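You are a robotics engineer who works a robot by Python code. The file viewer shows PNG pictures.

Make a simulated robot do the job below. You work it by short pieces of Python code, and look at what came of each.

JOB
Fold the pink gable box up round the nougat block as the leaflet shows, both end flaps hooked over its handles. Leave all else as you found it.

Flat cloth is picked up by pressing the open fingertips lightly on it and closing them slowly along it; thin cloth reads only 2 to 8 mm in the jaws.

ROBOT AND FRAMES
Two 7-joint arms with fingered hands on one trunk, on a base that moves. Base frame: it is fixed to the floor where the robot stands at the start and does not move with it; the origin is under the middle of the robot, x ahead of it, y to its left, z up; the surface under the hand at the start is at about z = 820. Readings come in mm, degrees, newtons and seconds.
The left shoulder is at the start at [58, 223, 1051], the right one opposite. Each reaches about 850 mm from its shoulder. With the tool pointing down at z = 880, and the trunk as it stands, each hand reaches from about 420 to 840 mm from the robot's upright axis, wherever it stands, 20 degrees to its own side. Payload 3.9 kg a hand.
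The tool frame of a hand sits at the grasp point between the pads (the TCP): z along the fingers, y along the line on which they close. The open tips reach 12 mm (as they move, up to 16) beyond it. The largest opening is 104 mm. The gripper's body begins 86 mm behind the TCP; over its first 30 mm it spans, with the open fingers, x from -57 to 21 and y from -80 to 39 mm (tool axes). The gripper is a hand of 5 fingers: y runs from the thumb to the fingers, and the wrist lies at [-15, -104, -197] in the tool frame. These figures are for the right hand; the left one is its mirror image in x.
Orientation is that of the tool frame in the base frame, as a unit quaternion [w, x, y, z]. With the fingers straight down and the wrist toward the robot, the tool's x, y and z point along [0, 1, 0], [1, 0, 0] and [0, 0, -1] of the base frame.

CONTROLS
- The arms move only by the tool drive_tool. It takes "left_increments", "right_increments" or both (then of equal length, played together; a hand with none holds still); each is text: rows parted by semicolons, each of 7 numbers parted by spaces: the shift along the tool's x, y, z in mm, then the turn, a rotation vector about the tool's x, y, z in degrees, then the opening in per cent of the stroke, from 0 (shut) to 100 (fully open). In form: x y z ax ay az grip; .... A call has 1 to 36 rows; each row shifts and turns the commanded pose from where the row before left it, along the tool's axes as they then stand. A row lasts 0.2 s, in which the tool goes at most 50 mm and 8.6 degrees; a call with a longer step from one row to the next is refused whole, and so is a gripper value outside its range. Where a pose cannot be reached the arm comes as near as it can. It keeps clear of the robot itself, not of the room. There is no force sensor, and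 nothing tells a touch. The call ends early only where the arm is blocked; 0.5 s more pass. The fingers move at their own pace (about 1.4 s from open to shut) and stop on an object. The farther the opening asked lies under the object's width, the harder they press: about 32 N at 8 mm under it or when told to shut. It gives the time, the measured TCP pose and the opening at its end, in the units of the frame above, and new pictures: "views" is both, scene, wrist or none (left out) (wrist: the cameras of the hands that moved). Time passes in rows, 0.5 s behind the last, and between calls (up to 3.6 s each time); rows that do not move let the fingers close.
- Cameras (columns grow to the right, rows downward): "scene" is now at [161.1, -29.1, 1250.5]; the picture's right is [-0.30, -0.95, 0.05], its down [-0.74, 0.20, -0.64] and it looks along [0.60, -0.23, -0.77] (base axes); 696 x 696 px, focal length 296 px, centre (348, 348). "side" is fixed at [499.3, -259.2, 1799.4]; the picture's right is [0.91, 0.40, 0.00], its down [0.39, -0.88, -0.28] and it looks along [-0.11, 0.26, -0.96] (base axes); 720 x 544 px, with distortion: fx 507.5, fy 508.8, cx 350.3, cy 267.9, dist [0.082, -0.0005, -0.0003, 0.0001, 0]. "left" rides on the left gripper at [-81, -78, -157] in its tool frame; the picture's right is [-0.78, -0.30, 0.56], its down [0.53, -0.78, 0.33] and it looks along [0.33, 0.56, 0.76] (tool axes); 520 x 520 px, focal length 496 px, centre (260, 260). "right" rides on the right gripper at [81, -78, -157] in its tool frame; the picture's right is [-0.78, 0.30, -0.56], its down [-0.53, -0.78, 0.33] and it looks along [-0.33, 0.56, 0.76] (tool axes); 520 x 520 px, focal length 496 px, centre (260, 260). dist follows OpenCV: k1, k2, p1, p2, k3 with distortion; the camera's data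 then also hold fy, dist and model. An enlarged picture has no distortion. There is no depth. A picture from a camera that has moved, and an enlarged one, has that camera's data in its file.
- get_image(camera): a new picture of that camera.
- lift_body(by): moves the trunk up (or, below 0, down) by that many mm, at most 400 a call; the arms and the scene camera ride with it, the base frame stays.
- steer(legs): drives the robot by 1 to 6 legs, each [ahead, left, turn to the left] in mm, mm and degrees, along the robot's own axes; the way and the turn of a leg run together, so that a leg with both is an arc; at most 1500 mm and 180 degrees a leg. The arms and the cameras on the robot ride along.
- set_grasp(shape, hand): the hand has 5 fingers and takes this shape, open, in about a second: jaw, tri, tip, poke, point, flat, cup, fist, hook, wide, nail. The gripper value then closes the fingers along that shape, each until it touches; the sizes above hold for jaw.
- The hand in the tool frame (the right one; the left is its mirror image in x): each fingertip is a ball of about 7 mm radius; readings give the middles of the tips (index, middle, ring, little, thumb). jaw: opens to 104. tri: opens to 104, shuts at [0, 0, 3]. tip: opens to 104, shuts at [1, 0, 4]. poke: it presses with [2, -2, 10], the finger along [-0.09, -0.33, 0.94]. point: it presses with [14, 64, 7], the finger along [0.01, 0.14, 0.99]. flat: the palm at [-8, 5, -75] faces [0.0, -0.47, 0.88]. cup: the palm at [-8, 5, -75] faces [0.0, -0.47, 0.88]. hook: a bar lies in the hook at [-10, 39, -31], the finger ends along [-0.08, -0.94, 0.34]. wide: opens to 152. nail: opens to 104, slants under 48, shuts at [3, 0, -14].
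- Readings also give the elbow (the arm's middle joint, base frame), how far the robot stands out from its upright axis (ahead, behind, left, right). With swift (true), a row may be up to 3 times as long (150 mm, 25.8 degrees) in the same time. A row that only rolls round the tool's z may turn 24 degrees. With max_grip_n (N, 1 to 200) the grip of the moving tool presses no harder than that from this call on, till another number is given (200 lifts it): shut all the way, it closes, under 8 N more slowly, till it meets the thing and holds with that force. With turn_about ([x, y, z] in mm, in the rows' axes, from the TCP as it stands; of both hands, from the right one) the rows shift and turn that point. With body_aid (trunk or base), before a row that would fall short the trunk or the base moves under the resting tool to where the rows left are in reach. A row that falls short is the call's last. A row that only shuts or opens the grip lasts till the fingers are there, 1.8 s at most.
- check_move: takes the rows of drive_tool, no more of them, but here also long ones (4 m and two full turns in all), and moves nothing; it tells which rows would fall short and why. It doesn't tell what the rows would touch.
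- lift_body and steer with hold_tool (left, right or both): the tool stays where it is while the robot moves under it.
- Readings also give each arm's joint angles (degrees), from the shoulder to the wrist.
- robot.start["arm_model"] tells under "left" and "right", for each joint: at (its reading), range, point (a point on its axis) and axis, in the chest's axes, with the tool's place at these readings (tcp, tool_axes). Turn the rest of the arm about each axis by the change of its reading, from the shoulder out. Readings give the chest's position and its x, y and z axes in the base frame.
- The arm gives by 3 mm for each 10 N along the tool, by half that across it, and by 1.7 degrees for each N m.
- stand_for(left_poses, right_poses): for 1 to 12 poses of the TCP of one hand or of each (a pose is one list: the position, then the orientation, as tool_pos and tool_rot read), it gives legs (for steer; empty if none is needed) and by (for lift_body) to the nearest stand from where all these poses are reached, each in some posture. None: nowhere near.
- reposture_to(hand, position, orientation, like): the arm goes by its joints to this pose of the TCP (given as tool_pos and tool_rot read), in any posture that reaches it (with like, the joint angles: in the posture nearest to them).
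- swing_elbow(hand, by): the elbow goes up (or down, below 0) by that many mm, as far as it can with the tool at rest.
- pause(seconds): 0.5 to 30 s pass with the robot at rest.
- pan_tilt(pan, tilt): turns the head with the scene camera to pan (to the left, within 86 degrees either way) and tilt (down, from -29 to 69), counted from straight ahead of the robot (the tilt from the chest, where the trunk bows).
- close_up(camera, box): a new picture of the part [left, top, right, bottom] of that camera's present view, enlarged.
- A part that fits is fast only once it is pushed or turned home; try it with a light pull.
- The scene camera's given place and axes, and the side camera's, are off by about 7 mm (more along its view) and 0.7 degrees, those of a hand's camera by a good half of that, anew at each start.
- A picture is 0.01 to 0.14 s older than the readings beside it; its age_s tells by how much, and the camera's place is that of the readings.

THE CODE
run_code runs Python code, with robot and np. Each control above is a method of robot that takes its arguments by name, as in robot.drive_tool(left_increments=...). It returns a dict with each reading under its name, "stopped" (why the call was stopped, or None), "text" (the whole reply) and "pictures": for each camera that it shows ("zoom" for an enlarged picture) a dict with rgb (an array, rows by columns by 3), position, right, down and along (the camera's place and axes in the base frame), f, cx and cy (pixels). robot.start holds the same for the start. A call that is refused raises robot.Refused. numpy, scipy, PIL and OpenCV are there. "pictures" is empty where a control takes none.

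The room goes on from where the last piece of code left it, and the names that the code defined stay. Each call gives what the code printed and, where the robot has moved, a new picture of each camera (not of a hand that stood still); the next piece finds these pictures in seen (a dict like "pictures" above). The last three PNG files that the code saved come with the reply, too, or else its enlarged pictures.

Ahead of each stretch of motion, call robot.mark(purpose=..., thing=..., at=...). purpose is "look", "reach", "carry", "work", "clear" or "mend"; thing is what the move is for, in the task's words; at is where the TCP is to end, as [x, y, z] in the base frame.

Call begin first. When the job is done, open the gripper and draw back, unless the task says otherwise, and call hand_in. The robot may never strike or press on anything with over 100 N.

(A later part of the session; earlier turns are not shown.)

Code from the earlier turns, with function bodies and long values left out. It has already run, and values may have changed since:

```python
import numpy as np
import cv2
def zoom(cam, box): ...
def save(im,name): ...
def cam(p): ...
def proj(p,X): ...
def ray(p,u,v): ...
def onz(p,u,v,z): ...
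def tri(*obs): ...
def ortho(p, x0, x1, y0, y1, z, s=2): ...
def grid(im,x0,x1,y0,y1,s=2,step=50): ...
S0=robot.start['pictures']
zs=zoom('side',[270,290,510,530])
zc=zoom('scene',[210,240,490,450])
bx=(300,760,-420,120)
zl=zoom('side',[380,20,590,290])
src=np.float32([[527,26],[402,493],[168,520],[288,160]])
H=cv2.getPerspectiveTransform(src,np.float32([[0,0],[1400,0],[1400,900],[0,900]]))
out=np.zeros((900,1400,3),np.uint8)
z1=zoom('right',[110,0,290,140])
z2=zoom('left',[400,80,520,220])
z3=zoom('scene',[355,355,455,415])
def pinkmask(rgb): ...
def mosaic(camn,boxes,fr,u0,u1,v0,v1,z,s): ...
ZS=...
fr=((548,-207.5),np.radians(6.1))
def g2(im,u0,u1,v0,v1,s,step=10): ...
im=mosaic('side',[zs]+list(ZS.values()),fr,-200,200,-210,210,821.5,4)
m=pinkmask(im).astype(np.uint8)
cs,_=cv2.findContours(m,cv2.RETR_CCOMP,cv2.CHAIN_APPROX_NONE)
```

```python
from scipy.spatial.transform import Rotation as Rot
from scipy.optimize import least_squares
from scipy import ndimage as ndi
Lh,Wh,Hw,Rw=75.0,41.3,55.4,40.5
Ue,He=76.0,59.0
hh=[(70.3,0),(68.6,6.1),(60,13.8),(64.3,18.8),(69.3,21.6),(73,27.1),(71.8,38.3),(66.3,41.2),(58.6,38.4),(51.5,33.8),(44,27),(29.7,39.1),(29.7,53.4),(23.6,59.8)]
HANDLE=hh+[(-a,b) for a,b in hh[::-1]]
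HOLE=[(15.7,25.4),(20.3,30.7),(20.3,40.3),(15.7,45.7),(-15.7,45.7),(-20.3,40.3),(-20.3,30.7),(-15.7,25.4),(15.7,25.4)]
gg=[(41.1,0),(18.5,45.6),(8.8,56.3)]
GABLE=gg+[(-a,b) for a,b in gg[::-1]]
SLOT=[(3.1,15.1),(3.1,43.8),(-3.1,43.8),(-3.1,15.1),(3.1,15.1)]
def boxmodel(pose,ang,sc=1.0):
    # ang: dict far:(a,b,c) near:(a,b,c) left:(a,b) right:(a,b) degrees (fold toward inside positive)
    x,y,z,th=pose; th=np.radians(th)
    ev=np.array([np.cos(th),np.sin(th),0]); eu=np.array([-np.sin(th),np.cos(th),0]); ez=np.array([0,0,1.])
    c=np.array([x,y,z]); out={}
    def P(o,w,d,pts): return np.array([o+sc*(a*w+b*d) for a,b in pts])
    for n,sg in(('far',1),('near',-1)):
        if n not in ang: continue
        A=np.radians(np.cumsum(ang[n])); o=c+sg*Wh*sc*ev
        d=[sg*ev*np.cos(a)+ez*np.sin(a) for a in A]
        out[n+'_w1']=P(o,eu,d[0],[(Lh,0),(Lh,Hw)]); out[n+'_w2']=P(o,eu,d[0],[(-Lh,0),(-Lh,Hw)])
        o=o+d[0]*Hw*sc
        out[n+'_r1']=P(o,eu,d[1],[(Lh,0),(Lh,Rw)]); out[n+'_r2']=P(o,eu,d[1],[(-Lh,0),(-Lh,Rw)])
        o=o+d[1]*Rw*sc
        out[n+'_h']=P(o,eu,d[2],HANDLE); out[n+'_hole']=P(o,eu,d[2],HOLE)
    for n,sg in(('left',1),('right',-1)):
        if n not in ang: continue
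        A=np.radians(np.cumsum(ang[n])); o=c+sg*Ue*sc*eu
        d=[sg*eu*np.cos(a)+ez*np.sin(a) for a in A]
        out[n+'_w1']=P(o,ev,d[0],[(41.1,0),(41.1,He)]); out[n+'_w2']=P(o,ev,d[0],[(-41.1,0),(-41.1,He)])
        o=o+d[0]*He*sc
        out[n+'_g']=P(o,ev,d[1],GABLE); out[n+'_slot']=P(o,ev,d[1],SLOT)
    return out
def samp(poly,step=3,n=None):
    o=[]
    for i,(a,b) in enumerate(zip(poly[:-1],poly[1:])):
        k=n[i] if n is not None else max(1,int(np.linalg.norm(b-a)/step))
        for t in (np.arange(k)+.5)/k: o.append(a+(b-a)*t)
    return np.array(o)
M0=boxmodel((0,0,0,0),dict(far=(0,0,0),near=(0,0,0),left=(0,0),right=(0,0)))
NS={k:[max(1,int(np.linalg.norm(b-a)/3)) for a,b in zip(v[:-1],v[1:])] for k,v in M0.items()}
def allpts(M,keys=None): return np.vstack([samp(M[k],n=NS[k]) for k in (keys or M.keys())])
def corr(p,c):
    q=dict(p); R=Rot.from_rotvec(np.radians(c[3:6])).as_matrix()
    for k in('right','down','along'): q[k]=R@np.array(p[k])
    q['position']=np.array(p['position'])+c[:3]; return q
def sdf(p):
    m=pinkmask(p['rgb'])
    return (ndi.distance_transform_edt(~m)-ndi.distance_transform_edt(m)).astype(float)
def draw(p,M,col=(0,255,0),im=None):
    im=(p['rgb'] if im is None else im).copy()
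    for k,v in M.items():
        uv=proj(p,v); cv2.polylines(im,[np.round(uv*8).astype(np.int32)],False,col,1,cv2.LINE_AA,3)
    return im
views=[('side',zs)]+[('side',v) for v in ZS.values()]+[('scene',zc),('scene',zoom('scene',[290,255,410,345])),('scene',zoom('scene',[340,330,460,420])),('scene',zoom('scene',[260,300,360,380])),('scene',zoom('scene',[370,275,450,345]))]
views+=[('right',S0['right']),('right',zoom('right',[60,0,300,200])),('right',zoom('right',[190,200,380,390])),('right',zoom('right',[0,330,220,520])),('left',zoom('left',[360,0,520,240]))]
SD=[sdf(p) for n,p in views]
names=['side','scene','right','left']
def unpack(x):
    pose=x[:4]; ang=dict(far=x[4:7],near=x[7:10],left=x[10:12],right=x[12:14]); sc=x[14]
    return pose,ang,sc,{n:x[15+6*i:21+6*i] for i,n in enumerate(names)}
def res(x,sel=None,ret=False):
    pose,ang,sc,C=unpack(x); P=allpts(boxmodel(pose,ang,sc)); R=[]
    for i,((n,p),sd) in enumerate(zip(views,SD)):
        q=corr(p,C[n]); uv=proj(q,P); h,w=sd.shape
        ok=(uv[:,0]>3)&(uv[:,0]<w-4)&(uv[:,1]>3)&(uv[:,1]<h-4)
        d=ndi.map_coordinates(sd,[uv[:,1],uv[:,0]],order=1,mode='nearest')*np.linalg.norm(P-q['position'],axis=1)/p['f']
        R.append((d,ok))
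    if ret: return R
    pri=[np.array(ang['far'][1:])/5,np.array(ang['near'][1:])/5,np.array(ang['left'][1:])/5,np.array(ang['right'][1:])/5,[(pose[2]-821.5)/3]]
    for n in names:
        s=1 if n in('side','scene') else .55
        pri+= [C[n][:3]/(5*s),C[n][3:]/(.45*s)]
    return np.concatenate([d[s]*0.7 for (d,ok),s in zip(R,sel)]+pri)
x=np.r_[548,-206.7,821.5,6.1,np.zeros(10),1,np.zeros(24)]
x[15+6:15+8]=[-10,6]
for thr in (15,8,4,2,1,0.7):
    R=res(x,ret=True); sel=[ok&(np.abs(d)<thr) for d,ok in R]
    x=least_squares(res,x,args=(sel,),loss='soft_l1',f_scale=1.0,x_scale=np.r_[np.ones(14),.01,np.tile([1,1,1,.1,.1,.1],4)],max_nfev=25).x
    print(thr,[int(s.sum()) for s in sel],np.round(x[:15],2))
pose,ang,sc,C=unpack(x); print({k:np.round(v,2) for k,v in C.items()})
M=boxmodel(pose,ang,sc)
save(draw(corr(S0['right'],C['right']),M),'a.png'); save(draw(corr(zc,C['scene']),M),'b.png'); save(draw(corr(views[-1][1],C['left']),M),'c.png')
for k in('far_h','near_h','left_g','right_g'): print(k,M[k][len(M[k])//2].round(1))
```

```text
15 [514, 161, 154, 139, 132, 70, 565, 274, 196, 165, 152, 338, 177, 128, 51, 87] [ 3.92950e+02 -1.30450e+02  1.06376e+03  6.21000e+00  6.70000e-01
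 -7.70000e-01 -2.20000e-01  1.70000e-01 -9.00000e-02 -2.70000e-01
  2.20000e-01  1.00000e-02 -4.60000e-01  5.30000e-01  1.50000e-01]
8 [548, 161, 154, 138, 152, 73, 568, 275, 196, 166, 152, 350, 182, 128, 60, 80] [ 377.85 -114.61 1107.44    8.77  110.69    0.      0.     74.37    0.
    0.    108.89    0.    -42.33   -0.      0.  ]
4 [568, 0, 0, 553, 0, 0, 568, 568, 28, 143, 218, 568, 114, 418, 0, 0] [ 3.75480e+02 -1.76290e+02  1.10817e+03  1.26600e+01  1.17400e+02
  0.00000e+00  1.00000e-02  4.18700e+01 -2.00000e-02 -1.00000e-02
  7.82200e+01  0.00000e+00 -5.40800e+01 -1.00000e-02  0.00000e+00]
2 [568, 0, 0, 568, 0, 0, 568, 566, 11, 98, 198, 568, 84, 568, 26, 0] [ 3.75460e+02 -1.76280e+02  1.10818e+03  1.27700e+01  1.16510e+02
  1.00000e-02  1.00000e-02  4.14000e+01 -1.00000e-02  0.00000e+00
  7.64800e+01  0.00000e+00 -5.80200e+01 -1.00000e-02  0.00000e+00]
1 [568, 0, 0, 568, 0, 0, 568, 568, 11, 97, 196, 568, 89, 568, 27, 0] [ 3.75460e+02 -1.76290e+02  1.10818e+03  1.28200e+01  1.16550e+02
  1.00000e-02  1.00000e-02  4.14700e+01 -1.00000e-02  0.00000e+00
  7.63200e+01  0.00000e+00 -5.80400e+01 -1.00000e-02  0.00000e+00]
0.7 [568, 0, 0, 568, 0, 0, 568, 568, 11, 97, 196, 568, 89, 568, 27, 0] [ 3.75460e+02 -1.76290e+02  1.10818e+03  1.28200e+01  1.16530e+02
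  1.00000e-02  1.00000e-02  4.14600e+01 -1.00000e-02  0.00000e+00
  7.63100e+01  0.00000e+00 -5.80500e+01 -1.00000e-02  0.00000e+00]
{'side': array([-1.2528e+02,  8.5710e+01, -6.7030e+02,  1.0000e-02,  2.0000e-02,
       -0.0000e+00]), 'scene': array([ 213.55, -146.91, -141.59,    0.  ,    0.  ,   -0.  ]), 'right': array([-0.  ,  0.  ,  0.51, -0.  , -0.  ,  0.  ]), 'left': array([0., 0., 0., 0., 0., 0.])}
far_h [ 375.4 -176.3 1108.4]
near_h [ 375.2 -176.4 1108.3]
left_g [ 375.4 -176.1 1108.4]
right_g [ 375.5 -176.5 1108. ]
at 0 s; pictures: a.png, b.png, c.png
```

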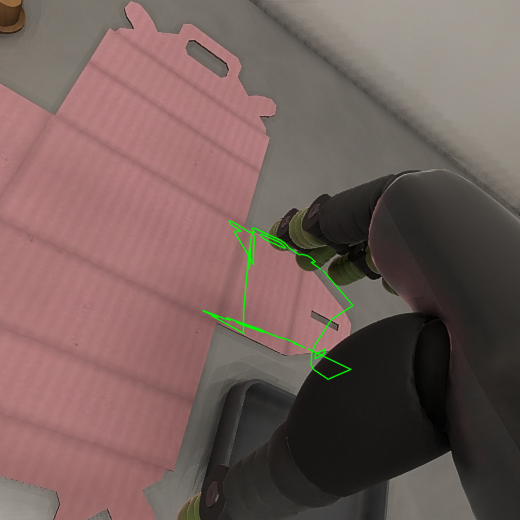

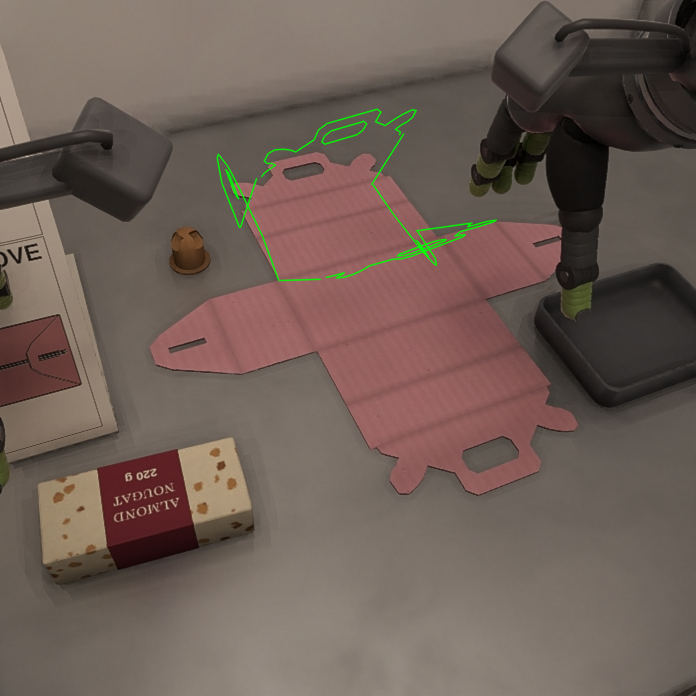

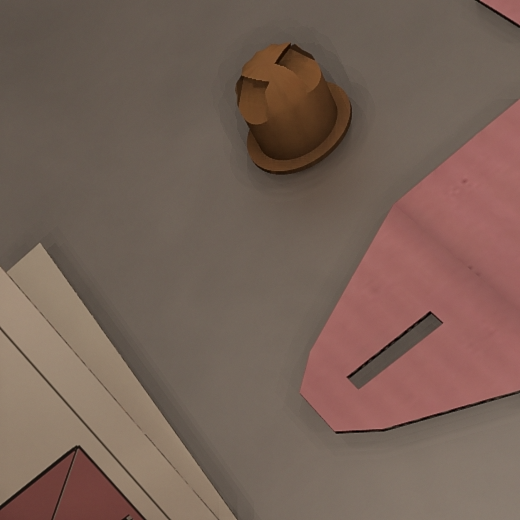

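```python
def res(x,sel=None,ret=False,fs=1.0):
    pose,ang,sc,C=unpack(x); P=allpts(boxmodel(pose,ang,sc)); R=[]
    for i,((n,p),sd) in enumerate(zip(views,SD)):
        q=corr(p,C[n]); uv=proj(q,P); h,w=sd.shape
        ok=(uv[:,0]>3)&(uv[:,0]<w-4)&(uv[:,1]>3)&(uv[:,1]<h-4)
        d=ndi.map_coordinates(sd,[uv[:,1],uv[:,0]],order=1,mode='nearest')*np.linalg.norm(np.array([548,-207,821])-p['position'])/p['f']
        R.append((d,ok))
    if ret: return R
    pri=[np.array(ang['far'])/5,np.array(ang['near'])/5,np.array(ang['left'])/5,np.array(ang['right'])/5,[(pose[2]-821.5)/3,(sc-1)/.02]]
    for n in names:
        s=1 if n in('side','scene') else .55
        pri+= [C[n][:3]/(5*s),C[n][3:]/(.45*s)]
    rob=lambda d: np.sign(d)*np.sqrt(np.log1p((d/fs)**2))
    return np.concatenate([rob(d[s])*0.5 for (d,ok),s in zip(R,sel)]+pri)
x=np.r_[548,-206.7,821.5,6.1,np.zeros(10),1,np.zeros(24)]
x[15+6:15+8]=[-10,6]
for thr in (15,8,4,2,1,0.8):
    R=res(x,ret=True); sel=[ok&(np.abs(d)<thr) for d,ok in R]
    x=least_squares(res,x,args=(sel,False,thr/2),x_scale=np.r_[np.ones(14),.01,np.tile([1,1,1,.1,.1,.1],4)],max_nfev=25).x
    print(thr,[int(s.sum()) for s in sel],np.round(x[:15],2))
pose,ang,sc,C=unpack(x); print({k:np.round(v,2) for k,v in C.items()})
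M=boxmodel(pose,ang,sc)
save(draw(corr(S0['right'],C['right']),M),'a.png'); save(draw(corr(zc,C['scene']),M),'b.png'); save(draw(corr(views[-1][1],C['left']),M),'c.png')
for k in('far_h','near_h','left_g','right_g'): print(k,M[k][len(M[k])//2].round(1))
```

```text
15 [514, 161, 154, 139, 132, 70, 568, 274, 196, 165, 153, 338, 177, 128, 51, 87] [ 5.5272e+02 -2.1011e+02  8.2148e+02  6.1800e+00  1.7000e-01 -2.1000e-01
 -1.4000e-01  2.6000e-01  1.1000e-01 -3.0000e-02 -2.3000e-01  3.4000e-01
 -1.0000e-02 -1.0000e-01  1.0000e+00]
8 [506, 161, 154, 137, 125, 68, 559, 274, 196, 166, 143, 349, 181, 128, 59, 81] [ 5.5283e+02 -2.1005e+02  8.2130e+02  6.1200e+00  1.2000e-01 -1.7000e-01
 -8.0000e-02  3.9000e-01  2.0000e-02 -2.2000e-01 -1.5000e-01  4.7000e-01
 -7.0000e-02  5.4000e-01  1.0000e+00]
4 [489, 161, 154, 124, 121, 55, 554, 273, 196, 166, 138, 344, 181, 125, 59, 81] [ 5.5281e+02 -2.1004e+02  8.2111e+02  6.1100e+00 -1.4000e-01  2.6000e-01
 -1.6000e-01  2.8000e-01  2.6000e-01 -3.6000e-01 -8.0000e-02  4.3000e-01
 -8.0000e-02  5.4000e-01  1.0000e+00]
2 [483, 161, 154, 121, 119, 53, 547, 273, 196, 166, 134, 334, 181, 114, 59, 81] [ 5.5237e+02 -2.0989e+02  8.2102e+02  6.1100e+00 -4.7000e-01  9.9000e-01
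 -6.6000e-01  2.5000e-01  4.3000e-01 -4.4000e-01 -7.0000e-02  3.6000e-01
 -1.0000e-02  3.4000e-01  1.0000e+00]
1 [469, 161, 154, 121, 118, 53, 475, 273, 196, 166, 132, 319, 181, 110, 59, 81] [ 5.5194e+02 -2.0983e+02  8.2085e+02  6.1000e+00 -8.2000e-01  1.7700e+00
 -1.3300e+00  2.8000e-01  4.8000e-01 -5.0000e-01 -9.0000e-02  2.9000e-01
 -1.0000e-02  1.6000e-01  1.0000e+00]
0.8 [394, 161, 154, 121, 118, 53, 351, 273, 196, 166, 132, 270, 182, 109, 59, 81] [ 5.5189e+02 -2.0986e+02  8.2082e+02  6.1100e+00 -8.2000e-01  1.7700e+00
 -1.4000e+00  2.7000e-01  5.2000e-01 -5.5000e-01 -1.1000e-01  3.1000e-01
  3.0000e-02  4.0000e-02  1.0000e+00]
{'side': array([ 3.82, -0.88, -2.82, -0.11, -0.02, -0.2 ]), 'scene': array([-3.16, -2.55, -2.03,  0.5 , -0.06, -0.03]), 'right': array([ 0.58, -0.7 ,  1.92,  0.05,  0.4 ,  0.  ]), 'left': array([-0.74,  1.72,  0.15,  0.11,  0.02,  0.  ])}
far_h [ 749.8 -212.4  820.2]
near_h [ 358.9 -254.2  821.9]
left_g [522.9 -21.  820.9]
right_g [ 563.5 -400.6  820.9]
at 0 s; pictures: a.png, b.png, c.png
```

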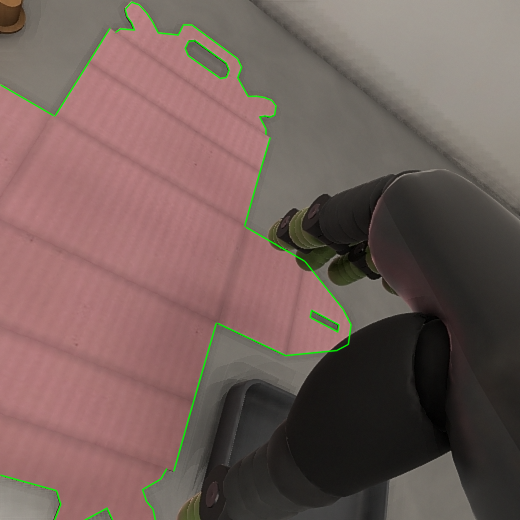

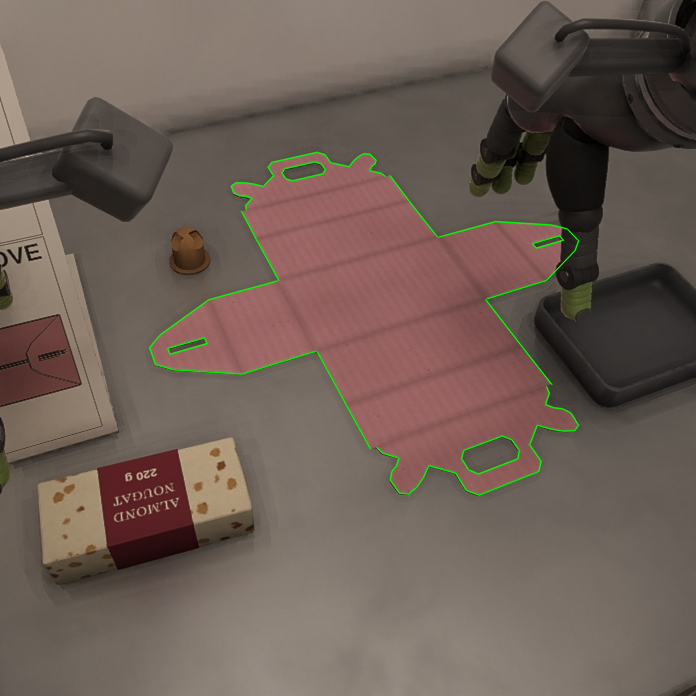

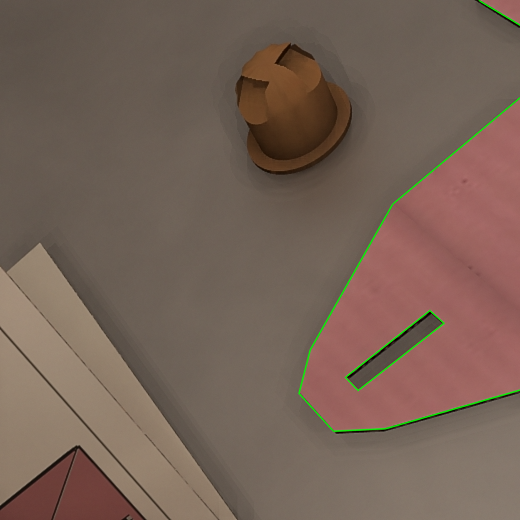

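```python
CAL=dict(C); BOX=np.array([552.3,-209.9,821.0,6.1])
zn1=corr(zoom('side',[315,225,395,305]),C['side']); zn2=corr(zoom('scene',[215,360,325,460]),C['scene']); zn3=corr(zoom('left',[340,300,520,520]),C['left'])
save(zn1['rgb'],'a.png'); save(zn2['rgb'],'b.png')
zf=zoom('left',[160,180,280,300]); zt=zoom('left',[270,420,380,520]); zg=zoom('scene',[385,235,465,345])
save(np.hstack([zf['rgb'],zt['rgb'],cv2.resize(zg['rgb'],(520,520))]),'c.png')
```

```text
at 0 s; pictures: a.png, b.png, c.png
```

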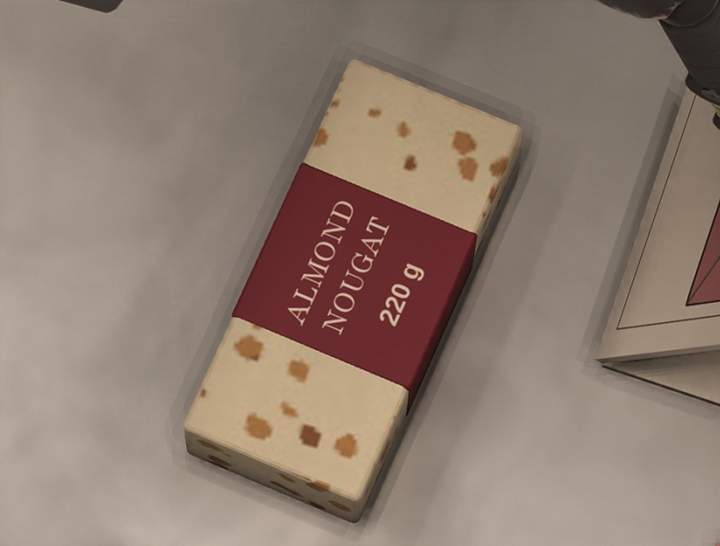

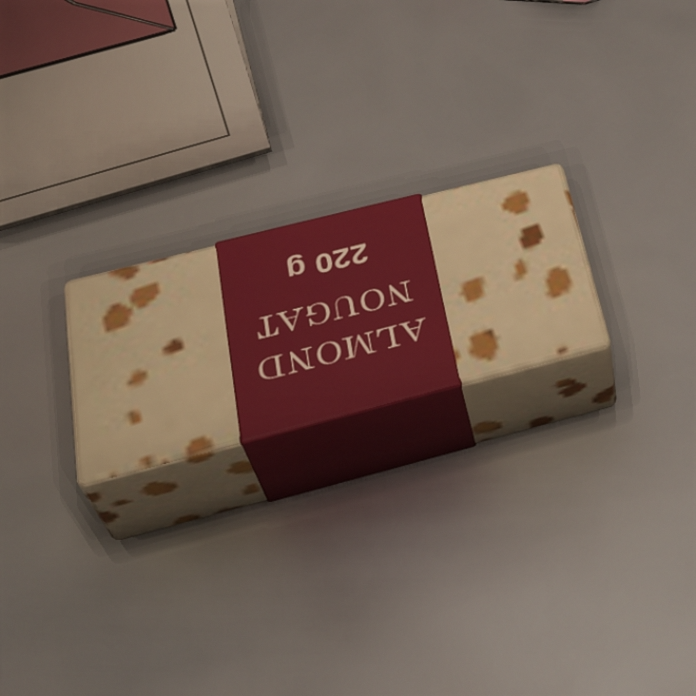

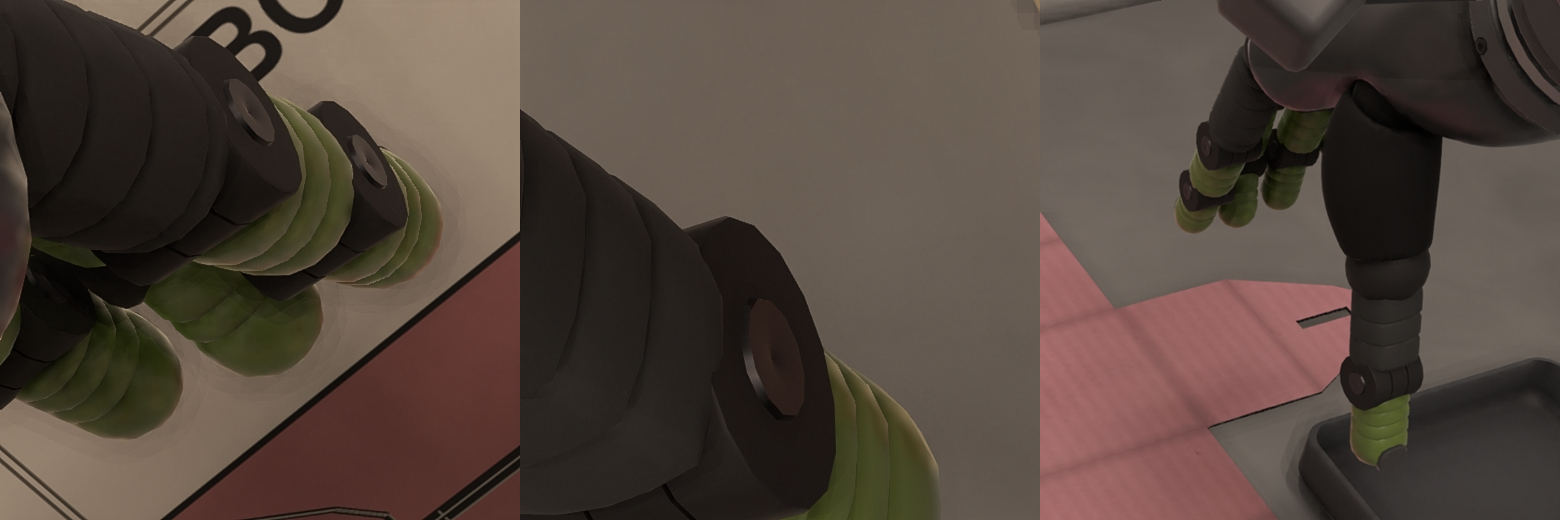

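```python
pts=[((352,58),(76,485)),((522,126),(64,282)),((361,499),(563,163)),((184,428),(611,346)),((311,437),(531,236)),((410,162),(174,346))]
for a,b in pts:
    X,e=tri((zn1,*a),(zn2,*b)); print(X.round(1),e)
sc0=corr(S0['scene'],C['scene']); sd0=corr(S0['side'],C['side'])
print('leaflet', tri((sc0,256,379),(sd0,390,277)), tri((sc0,197,178),(sd0,504,264)), onz(sd0,487,308,820), tri((zl if 0 else sd0,570,31),(sc0,0,0))[0])
print('tray', [onz(sd0,u,v,835).round() for u,v in [(280,425),(330,445),(308,518),(253,502)]])
print('table edge', [onz(sc0,u,v,820).round() for u,v in [(0,730),(100,680),(300,577),(480,487),(590,430)]])
print('walls', [onz(sd0,u,v,820).round() for u,v in [(604,118),(560,350),(527,540)]],[onz(sc0,u,v,820).round() for u,v in [(280,259),(400,236),(470,224)]])
zt=zoom('scene',[425,305,460,340]); zt2=zoom('scene',[190,375,225,410]); zt3=zoom('side',[335,400,385,460])
save(np.hstack([zt['rgb'],zt2['rgb']]),'a.png')
AM=robot.start['arm_model']
def q2R(q): return Rot.from_quat([q[1],q[2],q[3],q[0]]).as_matrix()
def R2q(R):
    q=Rot.from_matrix(R).as_quat(); return [float(q[3]),float(q[0]),float(q[1]),float(q[2])]
def fk(h,q,full=False):
    m=AM[h]; R=np.eye(3); t=np.zeros(3); P=[];A=[]
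    for i in range(7):
        p=np.array(m['point'][i]); a=np.array(m['axis'][i]); 
        P.append(R@p+t); A.append(R@a)
        Ri=Rot.from_rotvec(a/np.linalg.norm(a)*np.radians(q[i]-m['at'][i])).as_matrix()
        t=R@(p-Ri@p)+t; R=R@Ri
    X=R@np.array(m['tcp'])+t; T=R@np.array(m['tool_axes']).T
    return (X,T,np.array(P),np.array(A)) if full else (X,T)
st=robot.start
def chest(st): return np.array(st['chest position']), np.array(st['chest axes']).T
cp,cR=chest(st)
for h in('left','right'):
    X,T,P,A=fk(h,st[h+'_joint angles'],True); print(h,cp+cR@X, (cp+P@cR.T).round())
```

```text
[370.4  59.8 851.1] [0.1, 0.1]
[423.4  60.  851.1] [0.4, 0.4]
[424.3 -59.7 850.6] [1.1, 1.1]
[370.9 -60.1 850.2] [0.4, 0.4]
[404.8 -48.4 851.3] [0.2, 0.2]
[398.3  36.7 852.2] [0.5, 0.5]
leaflet (array([468.77394624,  14.42420691, 822.22874308]), [0.1, 0.1]) (array([ 622.06981097,   24.23360781, 1083.71752959]), [0.8, 0.8]) [664.99567057  32.79091221 820.        ] [ 574.02957159  165.95863843 1276.12350332]
tray [array([ 392., -323.,  835.]), array([ 488., -317.,  835.]), array([ 501., -436.,  835.]), array([ 405., -452.,  835.])]
table edge [array([159., 271., 820.]), array([165., 195., 820.]), array([184.,  -2., 820.]), array([ 206., -258.,  820.]), array([ 227., -478.,  820.])]
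walls [array([751., 521., 820.]), array([815.,  11., 820.]), array([ 853., -317.,  820.])] [array([814., -83., 820.]), array([ 844., -423.,  820.]), array([ 858., -661.,  820.])]
left [430.84891515  58.55175491 949.64577663] [[  58.  153. 1051.]
 [  58.  223. 1051.]
 [ 146.  265. 1040.]
 [ 360.  348. 1022.]
 [ 363.  258. 1064.]
 [ 326.   74. 1147.]
 [ 359.   74. 1103.]]
right [ 451.89003237 -258.02921784  951.43964556] [[  58. -154. 1051.]
 [  58. -223. 1051.]
 [ 112. -295. 1011.]
 [ 252. -458.  929.]
 [ 295. -405. 1000.]
 [ 348. -273. 1149.]
 [ 381. -273. 1105.]]
at 0 s; pictures: a.png
```

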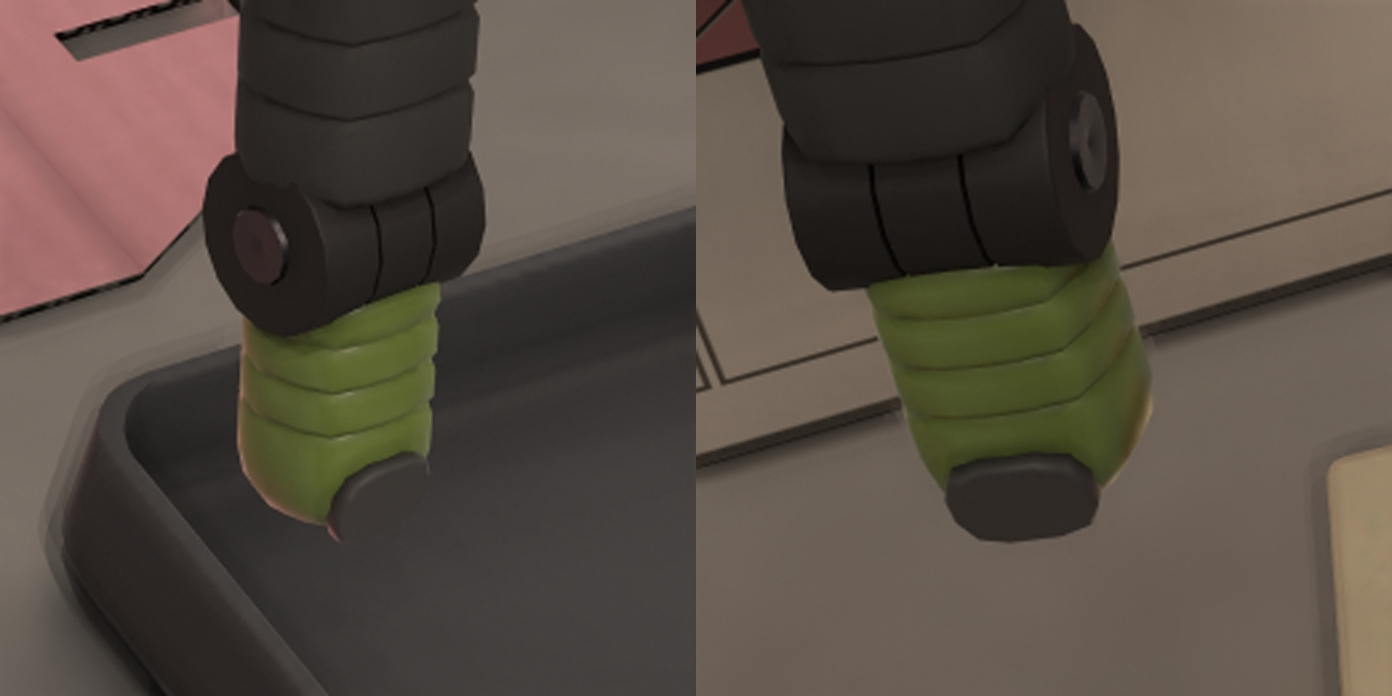

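```python
RD=np.array([[0,1,0],[1,0,0],[0,0,-1.]]).T
def Rz(a): return Rot.from_euler('z',a,degrees=True).as_matrix()
def Rx(a): return Rot.from_euler('x',a,degrees=True).as_matrix()
def Ry(a): return Rot.from_euler('y',a,degrees=True).as_matrix()
def ori(yaw=0,pitch=0,roll=0):
    # yaw about z; pitch>0: fingers point forward (+x); roll>0: fingers point to the left (+y)
    return Rz(yaw)@Rx(roll)@Ry(-pitch)@RD
def bf(u,v,z,B=None):
    B=BOX if B is None else B; th=np.radians(B[3])
    return np.array([B[0]+v*np.cos(th)-u*np.sin(th),B[1]+v*np.sin(th)+u*np.cos(th),z])
def ik(h,X,T,cp,cR,q0=None,n=6,wm=0.02):
    rg=np.array(AM[h]['range']); mid=rg.mean(1); hw=(rg[:,1]-rg[:,0])/2
    Xc=cR.T@(np.array(X)-cp); Tc=cR.T@T; best=None; rs=np.random.RandomState(0)
    def f(q):
        x,t=fk(h,q); return np.r_[(x-Xc)/2,np.degrees(Rot.from_matrix(t@Tc.T).as_rotvec()),wm*30*((q-mid)/hw)**4]
    for i in range(n):
        q=np.clip(np.array(q0 if q0 is not None else AM[h]['at'])+(rs.randn(7)*30 if i else 0),rg[:,0]+1,rg[:,1]-1)
        s=least_squares(f,q,bounds=(rg[:,0],rg[:,1]),max_nfev=40)
        if best is None or s.cost<best.cost: best=s
    e=f(best.x); P=fk(h,best.x,True)[2]
    return best.x.round(),round(float(np.linalg.norm(e[:3])*2),1),round(float(np.linalg.norm(e[3:6])),1),(cp+cR@P[3]).round()
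tests=[('left',[397,0,838],ori(0)),('left',bf(0,0,840),ori(6)),('right',bf(0,190,830),ori(6)),('right',bf(0,-190,830),ori(6)),('left',bf(0,-190,830),ori(6)),('right',bf(0,0,930),ori(6)),('right',bf(0,0,930),ori(6,0,35)),('left',bf(182,0,830),ori(6)),('right',bf(-182,0,830),ori(6))]
for dz in (0,100,200):
    print('dz',dz)
    for h,X,T in tests: print(h,np.round(X),*ik(h,X,T,cp+[0,0,dz],cR,n=2))
print(robot.stand_for(left_poses=[[397,0,838]+R2q(ori(0)),list(bf(0,0,840))+R2q(ori(6))],right_poses=[list(bf(0,190,830))+R2q(ori(6)),list(bf(0,-190,830))+R2q(ori(6)),list(bf(0,0,930))+R2q(ori(6))])['text'])
```

```text
dz 0
left [397   0 838] [ 116.   15. -107.  128.   60.  -85.  117.] 0.0 0.0 [ 368.  291. 1135.]
left [ 552. -210.  840.] [ 99. -22. -92.  54.  54. -84.  85.] 0.0 0.0 [ 355.   83. 1046.]
right [ 741. -190.  830.] [ 82.  20. -51.  53.  45. -68.  18.] 0.0 0.0 [ 360. -319.  966.]
right [ 363. -230.  830.] [ 66.  73. -58. 144.  58. -80.  61.] 6.6 5.9 [ 155. -533.  999.]
left [ 363. -230.  830.] [  93.  -23.  -90.   88.   50. -105.  111.] 2.7 2.7 [ 350.   76. 1018.]
right [ 552. -210.  930.] [ 94.  51. -69. 109.  64. -83.  49.] 0.0 0.0 [ 277. -468. 1038.]
right [ 552. -210.  930.] [ 66.  57. -39. 103.  83. -66.  42.] 0.0 0.0 [ 226. -490.  959.]
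left [533. -29. 830.] [ 106.   12. -101.   98.   57.  -82.   97.] 0.0 0.0 [ 381.  269. 1082.]
right [ 572. -391.  830.] [ 63.  65. -46.  95.  65. -66.  18.] 0.0 0.0 [ 188. -514.  972.]
dz 100
left [397   0 838] [  94.   16. -109.  124.   39.  -90.  115.] 0.0 0.0 [ 376.  295. 1115.]
left [ 552. -210.  840.] [ 83. -23. -90.  49.  37. -79.  84.] 0.1 0.1 [ 340.   76. 1068.]
right [ 741. -190.  830.] [ 73.  17. -49.  47.  40. -58.  16.] 0.0 0.0 [ 349. -303. 1021.]
right [ 363. -230.  830.] [ 32.  69. -50. 143.  25. -73.  64.] 0.0 0.0 [ 120. -524. 1035.]
left [ 363. -230.  830.] [  68.  -23.  -90.   82.   23. -106.  101.] 1.0 1.0 [308.  76. 997.]
right [ 552. -210.  930.] [ 79.  52. -68. 110.  52. -75.  51.] 0.0 0.0 [ 263. -470. 1083.]
right [ 552. -210.  930.] [ 48.  52. -31. 102.  75. -60.  35.] 0.0 0.0 [ 201. -476.  998.]
left [533. -29. 830.] [ 87.  12. -97.  93.  40. -83.  95.] 0.0 0.0 [ 375.  269. 1079.]
right [ 572. -391.  830.] [ 52.  62. -47.  91.  59. -54.  18.] 0.0 0.0 [ 180. -506. 1037.]
dz 200
left [397   0 838] [ 61.  20. -95. 113.  13. -92.  95.] 0.0 0.0 [ 304.  317. 1055.]
left [ 552. -210.  840.] [ 70. -23. -90.  42.  25. -67.  85.] 4.1 3.5 [ 314.   76. 1107.]
right [ 741. -190.  830.] [ 71.  10. -54.  26.  45. -41.   9.] 0.0 0.0 [ 350. -262. 1106.]
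right [ 363. -230.  830.] [ 13.  59. -44. 130.  10. -63.  59.] 0.0 0.0 [  82. -497. 1071.]
left [ 363. -230.  830.] [ 51. -23. -89.  70.   4. -96.  94.] 0.0 0.0 [ 252.   77. 1030.]
right [ 552. -210.  930.] [ 56.  46. -55. 106.  37. -71.  45.] 0.0 0.0 [ 237. -449. 1094.]
right [ 552. -210.  930.] [ 39.  49. -34.  95.  73. -49.  26.] 0.0 0.0 [ 183. -464. 1065.]
left [533. -29. 830.] [ 65.  10. -86.  83.  20. -79.  85.] 0.0 0.0 [ 328.  258. 1069.]
right [ 572. -391.  830.] [ 44.  55. -48.  81.  54. -43.  16.] 0.0 0.0 [ 182. -484. 1095.]
legs: [[225.0, -75.0, 0.0]]
by: 200.0
at 0 s; pictures: scene, side
```

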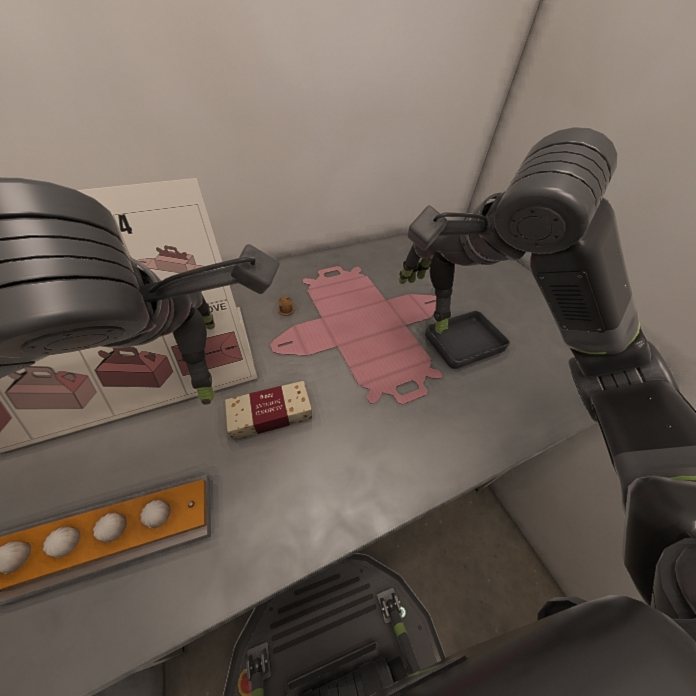

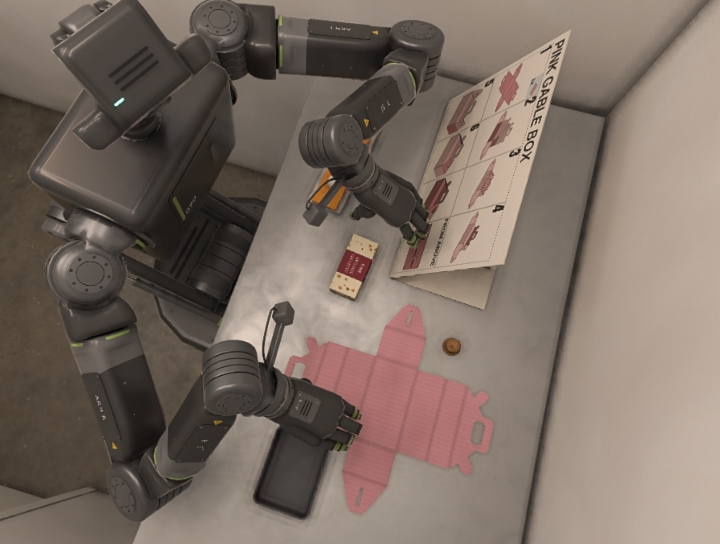

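```python
from scipy.spatial.transform import Slerp
ST=robot.start
CMD={h:[np.array(ST[h+'_tool_pos'],float),q2R(ST[h+'_tool_rot']),100.0] for h in('left','right')}
def rows_from(h,poses,start=None):
    p,R,g=start or CMD[h]; out=[]
    for P,Q,G in poses:
        d=R.T@(np.array(P)-p); a=np.degrees(Rot.from_matrix(R.T@Q).as_rotvec())
        out.append(' '.join('%.3f'%v for v in [*d,*a,min(100,max(0,G))])); p=np.array(P,float);R=Q
    return '; '.join(out)
def chk(h,poses):
    r=robot.check_move(**{h+'_increments':rows_from(h,[(p,R,CMD[h][2]) for p,R in poses])}); print(h,r['text'][:700]); return r
chk('left',[([397,0,900],ori(0)),([397,0,838],ori(0)),([420,-20,880],ori(0)),(bf(0,0,870),ori(6)),(bf(0,0,840),ori(6))])
chk('right',[([397,0,930],ori(0)),([397,0,838],ori(0)),([420,-20,880],ori(0)),(bf(0,0,870),ori(6)),(bf(0,0,840),ori(6))])
chk('right',[(bf(0,190,900),ori(6)),(bf(0,190,826),ori(6)),(bf(0,40,940),ori(6)),(bf(0,-190,900),ori(6)),(bf(0,-190,826),ori(6))])
chk('left',[(bf(0,-190,900),ori(6)),(bf(0,-190,826),ori(6)),(bf(0,-40,940),ori(6))])
```

```text
left left hand would fall short: row 4, 5 (row 4: the arm would meet the other arm; short by 9.0 mm and 0.0 degrees; the last pose is in reach with the trunk moved by -50.0 mm; with body_aid the robot looks for a place from which the rows are in reach)
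left fingertips at the last pose, as now bent (base frame): [[610.0, -209.0, 839.0], [609.0, -192.0, 838.0], [608.0, -175.0, 842.0], [603.0, -161.0, 861.0], [493.0, -216.0, 840.0]]
right every row is in reach
right fingertips at the last pose, as now bent (base frame): [[608.0, -196.0, 839.0], [611.0, -213.0, 838.0], [613.0, -229.0, 842.0], [613.0, -245.0, 861.0], [493.0, -214.0, 840.0]]
right right hand would fall short: row 4, 5 (row 4: joint 4 at its end (1 is at the shoulder); short by 27.0 mm and 0.0 degrees; the last pose is in reach with the trunk moved by 50.0 mm; with body_aid the robot looks for a place from which the rows are in reach)
right fingertips at the last pose, as now bent (base frame): [[420.0, -216.0, 825.0], [422.0, -233.0, 824.0], [424.0, -250.0, 828.0], [424.0, -265.0, 847.0], [304.0, -234.0, 826.0]]
left left hand would fall short: row 1, 2, 3 (row 1: the arm would meet the robot's body; short by 21.0 mm and 0.0 degrees; the last pose is in reach with the trunk moved by 100.0 mm; with body_aid the robot looks for a place from which the rows are in reach)
left fingertips at the last pose, as now bent (base frame): [[570.0, -213.0, 939.0], [569.0, -196.0, 938.0], [568.0, -179.0, 942.0], [563.0, -165.0, 961.0], [453.0, -220.0, 940.0]]
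at 0 s; pictures: scene, side
```

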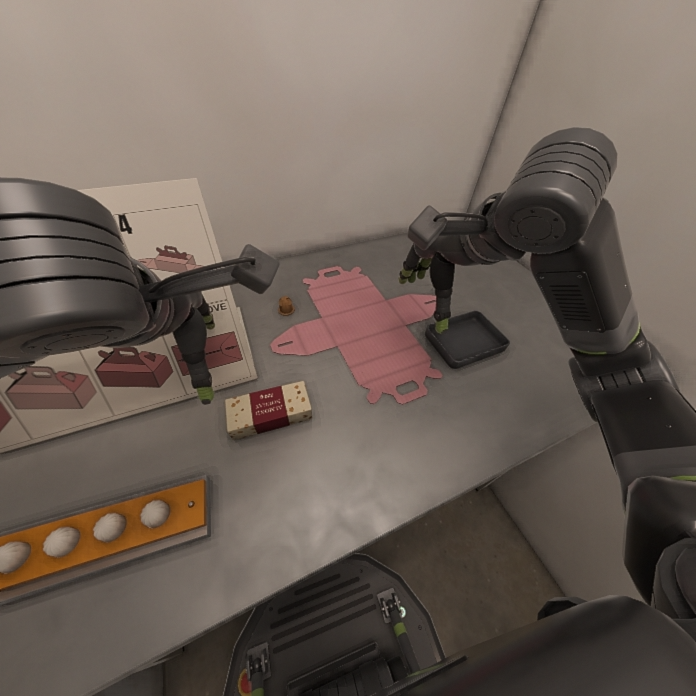

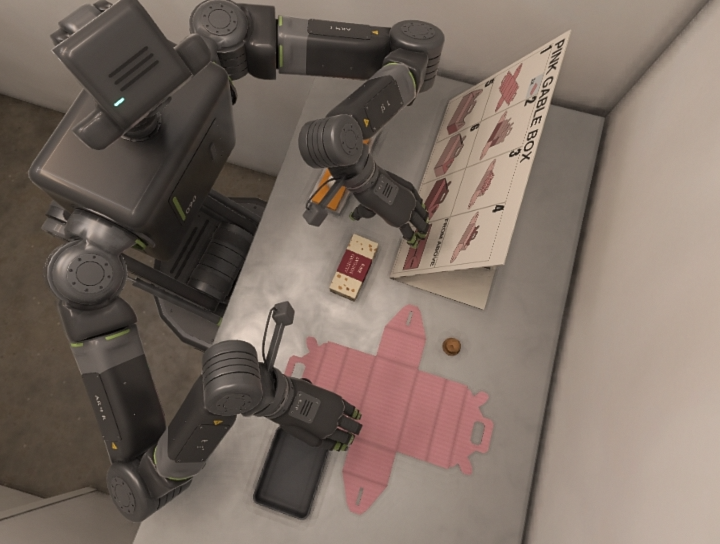

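```python
print([onz(sc0,u,v,0).round() for u,v in [(492,490),(530,545),(568,600)]])
print([onz(sd0,u,v,0).round() for u,v in [(0,508),(60,501),(108,494)]])
o,d=ray(sc0,470,224); o2,d2=ray(sc0,541,0); print(d/np.linalg.norm(d[:2]),d2/np.linalg.norm(d2[:2]))
for dy in (0,-100):
  for dz in (0,80):
    print('dy',dy,'dz',dz)
    for h,X,T in [('left',bf(0,0,840),ori(6)),('left',bf(0,-190,830),ori(6)),('left',bf(50,0,910),ori(6,0,-45)),('left',bf(182,0,830),ori(6)),('right',[397,0,838],ori(0)),('right',bf(0,-190,830),ori(6)),('right',bf(0,0,900),ori(6,0,25)),('right',bf(-182,0,830),ori(6)),('right',bf(-50,0,910),ori(6,0,45))]:
        print('  ',h,np.round(X),*ik(h,X,T,cp+[0,dy,dz],cR,n=1))
z=zoom('scene',[420,420,696,696]); save(z['rgb'],'a.png')
```

```text
[array([ 273., -731.,    0.]), array([  73., -752.,   -0.]), array([ -92., -770.,    0.])]
[array([-393., -925.,    0.]), array([-238., -843.,    0.]), array([-114., -772.,    0.])]
[ 0.74346183 -0.66877837 -0.45516725] [ 0.75869289 -0.65144847  0.008847  ]
dy 0 dz 0
   left [ 552. -210.  840.] [ 99. -22. -92.  54.  54. -84.  85.] 0.0 0.0 [ 355.   83. 1046.]
   left [ 363. -230.  830.] [  93.  -23.  -90.   88.   50. -105.  111.] 2.7 2.7 [ 350.   76. 1018.]
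   left [ 547. -160.  910.] [ 81.  10. -71.  98.  34. -67. 106.] 0.0 0.0 [369. 263. 954.]
   left [533. -29. 830.] [ 105.   12. -100.   98.   57.  -83.   97.] 0.0 0.0 [ 382.  270. 1078.]
   right [397   0 838] [ 108.   17. -100.  128.   57.  -93.  112.] 0.0 0.0 [ 374. -301. 1092.]
   right [ 363. -230.  830.] [ 66.  73. -58. 144.  58. -80.  61.] 6.6 5.9 [ 155. -533.  999.]
   right [ 552. -210.  900.] [ 60.  49. -30. 106.  68. -78.  40.] 0.0 0.0 [ 240. -464.  921.]
   right [ 572. -391.  830.] [ 49.  55. -21.  95.  56. -78.  11.] 0.0 0.0 [ 198. -486.  912.]
   right [ 558. -260.  910.] [ 48.  49. -13.  95.  87. -73.  28.] 0.0 0.0 [ 208. -469.  894.]
dy 0 dz 80
   left [ 552. -210.  840.] [ 86. -23. -90.  51.  41. -81.  84.] 0.0 0.0 [ 345.   78. 1063.]
   left [ 363. -230.  830.] [  72.  -23.  -90.   84.   27. -107.  103.] 1.5 1.4 [319.  76. 997.]
   left [ 547. -160.  910.] [ 68.   9. -69.  96.  23. -62. 101.] 0.0 0.0 [339. 258. 965.]
   left [533. -29. 830.] [ 87.  12. -94.  95.  40. -85.  93.] 0.0 0.0 [ 375.  272. 1061.]
   right [397   0 838] [  97.   16. -108.  125.   43.  -91.  115.] 0.0 0.0 [ 378. -295. 1113.]
   right [ 363. -230.  830.] [ 39.  71. -53. 144.  31. -74.  65.] 1.4 0.9 [ 129. -528. 1031.]
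   right [ 552. -210.  900.] [ 49.  49. -32. 105.  64. -68.  37.] 0.0 0.0 [ 214. -464.  971.]
   right [ 572. -391.  830.] [ 41.  54. -24.  92.  53. -66.  11.] 0.0 0.0 [ 179. -483.  970.]
   right [ 558. -260.  910.] [ 41.  52. -20.  92.  90. -60.  20.] 0.0 0.0 [ 182. -477.  964.]
dy -100 dz 0
   left [ 552. -210.  840.] [104.  -3. -98.  80.  59. -83.  93.] 0.0 0.0 [ 384.   88. 1073.]
   left [ 363. -230.  830.] [ 115.  -11. -104.  108.   69.  -91.  127.] 0.0 0.0 [ 366.   38. 1128.]
   left [ 547. -160.  910.] [ 73.  24. -60. 109.  39. -68.  96.] 0.0 0.0 [335. 242. 922.]
   left [533. -29. 830.] [ 94.  30. -87. 109.  48. -88.  85.] 0.0 0.0 [ 351.  268. 1022.]
   right [397   0 838] [ 112.   -2. -103.  112.   63.  -89.  116.] 0.0 0.0 [ 378. -294. 1119.]
   right [ 363. -230.  830.] [ 86.  47. -80. 144.  51. -97.  85.] 4.8 4.2 [ 289. -550.  997.]
   right [ 552. -210.  900.] [ 71.  42. -48. 108.  61. -75.  56.] 0.0 0.0 [ 288. -531.  942.]
   right [ 572. -391.  830.] [ 55.  47. -31. 103.  48. -83.  26.] 0.0 0.0 [ 232. -558.  901.]
   right [ 558. -260.  910.] [ 55.  46. -28. 103.  78. -65.  44.] 0.0 0.0 [ 236. -554.  900.]
dy -100 dz 80
   left [ 552. -210.  840.] [ 87.  -3. -92.  77.  41. -85.  89.] 0.0 0.0 [ 377.   88. 1061.]
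   left [ 363. -230.  830.] [  97.  -11. -107.  105.   52.  -96.  126.] 0.0 0.0 [ 375.   41. 1109.]
   left [ 547. -160.  910.] [ 60.  23. -58. 107.  29. -62.  91.] 0.0 0.0 [302. 236. 943.]
   left [533. -29. 830.] [ 82.  29. -87. 106.  36. -85.  85.] 0.0 0.0 [ 340.  265. 1040.]
   right [397   0 838] [  98.   -2. -107.  109.   49.  -90.  117.] 0.0 0.0 [ 384. -292. 1118.]
   right [ 363. -230.  830.] [ 54.  47. -70. 143.  22. -95.  75.] 0.0 0.0 [ 228. -551.  966.]
   right [ 552. -210.  900.] [ 60.  41. -48. 108.  53. -68.  54.] 0.0 0.0 [ 263. -528.  977.]
   right [ 572. -391.  830.] [ 45.  46. -32. 100.  42. -73.  25.] 0.0 0.0 [ 209. -552.  950.]
   right [ 558. -260.  910.] [ 44.  43. -26. 101.  74. -59.  36.] 0.0 0.0 [ 211. -542.  939.]
at 0 s; pictures: a.png
```

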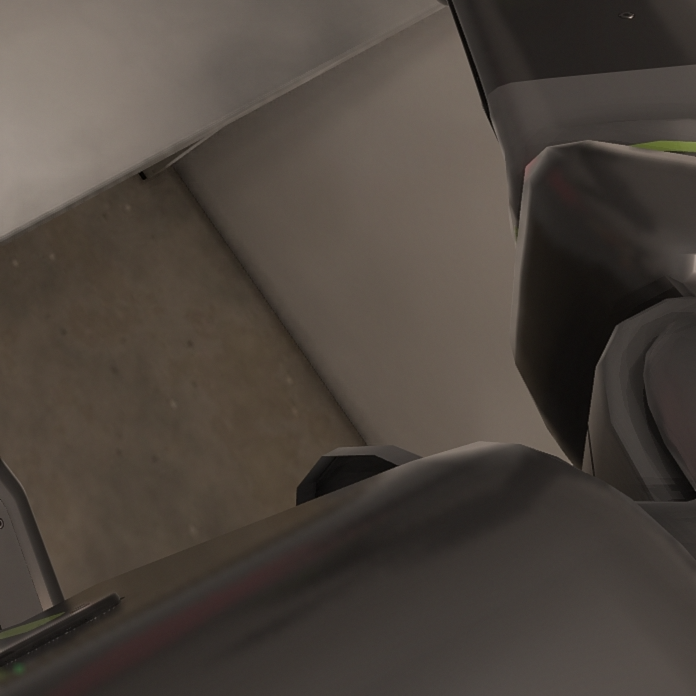

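```python
from scipy.interpolate import PchipInterpolator
def tocam(p,c):
    A=np.array([p['right'],p['down'],p['along']]); return np.r_[A@c[:3],A@c[3:]]
CC={n:tocam(S0[n],C[n]) for n in names}
def fix(p,n):
    A=np.array([p['right'],p['down'],p['along']]); c=CC[n]
    q=corr(p,np.r_[A.T@c[:3],A.T@c[3:]]); q['raw']=p; q['name']=n; return q
def Z(n,box): return fix(zoom(n,[int(round(b)) for b in box]),n)
def G(n):
    r=robot.get_image(camera=n); return fix(r['pictures'][n],n)
SZ={'scene':(696,696),'side':(720,544),'left':(520,520),'right':(520,520)}
def Zat(n,X,half):
    p=G(n); u,v=proj(p,X)[0]; W,H=SZ[n]; hx=half*W/H
    u=min(max(u,hx),W-hx); v=min(max(v,half),H-half)
    return Z(n,[u-hx,v-half,u+hx,v+half])
def upd(r,sync=False):
    global ST
    ST=r
    if sync:
        for h in('left','right'): CMD[h][0]=np.array(r[h+'_tool_pos'],float); CMD[h][1]=q2R(r[h+'_tool_rot'])
def rep(r,hs=('left','right')):
    print('t',r['t'],'stopped',r['stopped'])
    for h in hs:
        p=np.array(r[h+'_tool_pos']); R=q2R(r[h+'_tool_rot'])
        print(h,p,'err',(p-CMD[h][0]).round(1),np.degrees(Rot.from_matrix(R@CMD[h][1].T).as_rotvec()).round(1),'open',r[h+'_opening'],r[h+'_shape'],'q',r[h+'_joint angles'])
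        print('   tips',r[h+'_fingertips'])
def path(h,wps,v=30,w=7,n=None,start=None,ease=True):
    p,R,g=start or CMD[h]
    P=[np.array(p,float)]+[np.array(a[0],float) for a in wps]; Rs=[R]+[a[1] for a in wps]; Gs=[g]
    for a in wps: Gs.append(a[2] if len(a)>2 and a[2] is not None else Gs[-1])
    s=[0]
    for i in range(1,len(P)):
        vv=wps[i-1][3] if len(wps[i-1])>3 else v
        s.append(s[-1]+max(np.linalg.norm(P[i]-P[i-1])/vv,np.degrees(Rot.from_matrix(Rs[i-1].T@Rs[i]).magnitude())/w,0.3))
    s=np.array(s); fP=PchipInterpolator(s,np.array(P)); sl=Slerp(s,Rot.from_matrix(np.array(Rs)))
    N=n or int(np.ceil(s[-1]+(1 if ease else 0)))
    wt=np.ones(N)
    if ease and N>2: wt[0]=wt[-1]=0.5
    ts=np.minimum(np.cumsum(wt)/wt.sum()*s[-1],s[-1])
    return [(fP(t),sl(t).as_matrix(),float(np.interp(t,s,Gs))) for t in ts]
def run(left=None,right=None,quiet=False,**kw):
    d={}; n=max(len(left or []),len(right or []))
    L={'left':left,'right':right}
    for h,ps in L.items():
        if ps: L[h]=ps=list(ps)+[ps[-1]]*(n-len(ps)); d[h+'_increments']=rows_from(h,ps)
    r=robot.drive_tool(**d,**kw)
    for h,ps in L.items():
        if ps: CMD[h]=[np.array(ps[-1][0],float),ps[-1][1],ps[-1][2]]
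    upd(r,sync=bool(r['stopped']))
    if r['stopped']: print(r['text'][:600])
    if not quiet: rep(r,[h for h in L if L[h]])
    return r
def check(left=None,right=None):
    d={}; n=max(len(left or []),len(right or []))
    for h,ps in (('left',left),('right',right)):
        if ps: d[h+'_increments']=rows_from(h,list(ps)+[ps[-1]]*(n-len(ps)))
    t=robot.check_move(**d)['text']; print(n,'rows:',[l for l in t.split('\n') if 'fingertips' not in l]); return 'short' not in t
def hold(h,g,n=1): return [(CMD[h][0].copy(),CMD[h][1].copy(),g)]*n
robot.mark(purpose='reach',thing='nougat block',at=[397,-6,841])
r=robot.steer(legs=[[-55,-85,0]]); upd(r,True); rep(r); print(r['robot x, y, heading'],r['chest position'])
```

```text
t 1.6 stopped None
left [378.4 -24.9 948.9] err [0. 0. 0.] [0. 0. 0.] open 103.8 jaw q [92.3, 25.5, -62.1, 126.2, 58.8, -115.4, 83.5]
   tips [[-6.3, 57.9, 2.3], [11.3, 59.5, 4.3], [28.2, 60.0, 0.2], [43.4, 56.9, -18.8], [-0.2, -59.0, 2.0]]
right [ 401.1 -341.7  950.8] err [0. 0. 0.] [0. 0. 0.] open 103.7 jaw q [62.8, 47.0, -20.1, 128.7, 56.6, -115.1, 45.1]
   tips [[5.7, 57.6, 2.9], [-11.1, 58.5, 4.8], [-27.4, 59.1, -0.4], [-42.9, 56.2, -19.2], [-0.1, -58.6, 2.0]]
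[-49.7, -85.8, 0.2] [-33.4, -87.1, 1057.6]
at 2 s; pictures: scene, right, left, side
```

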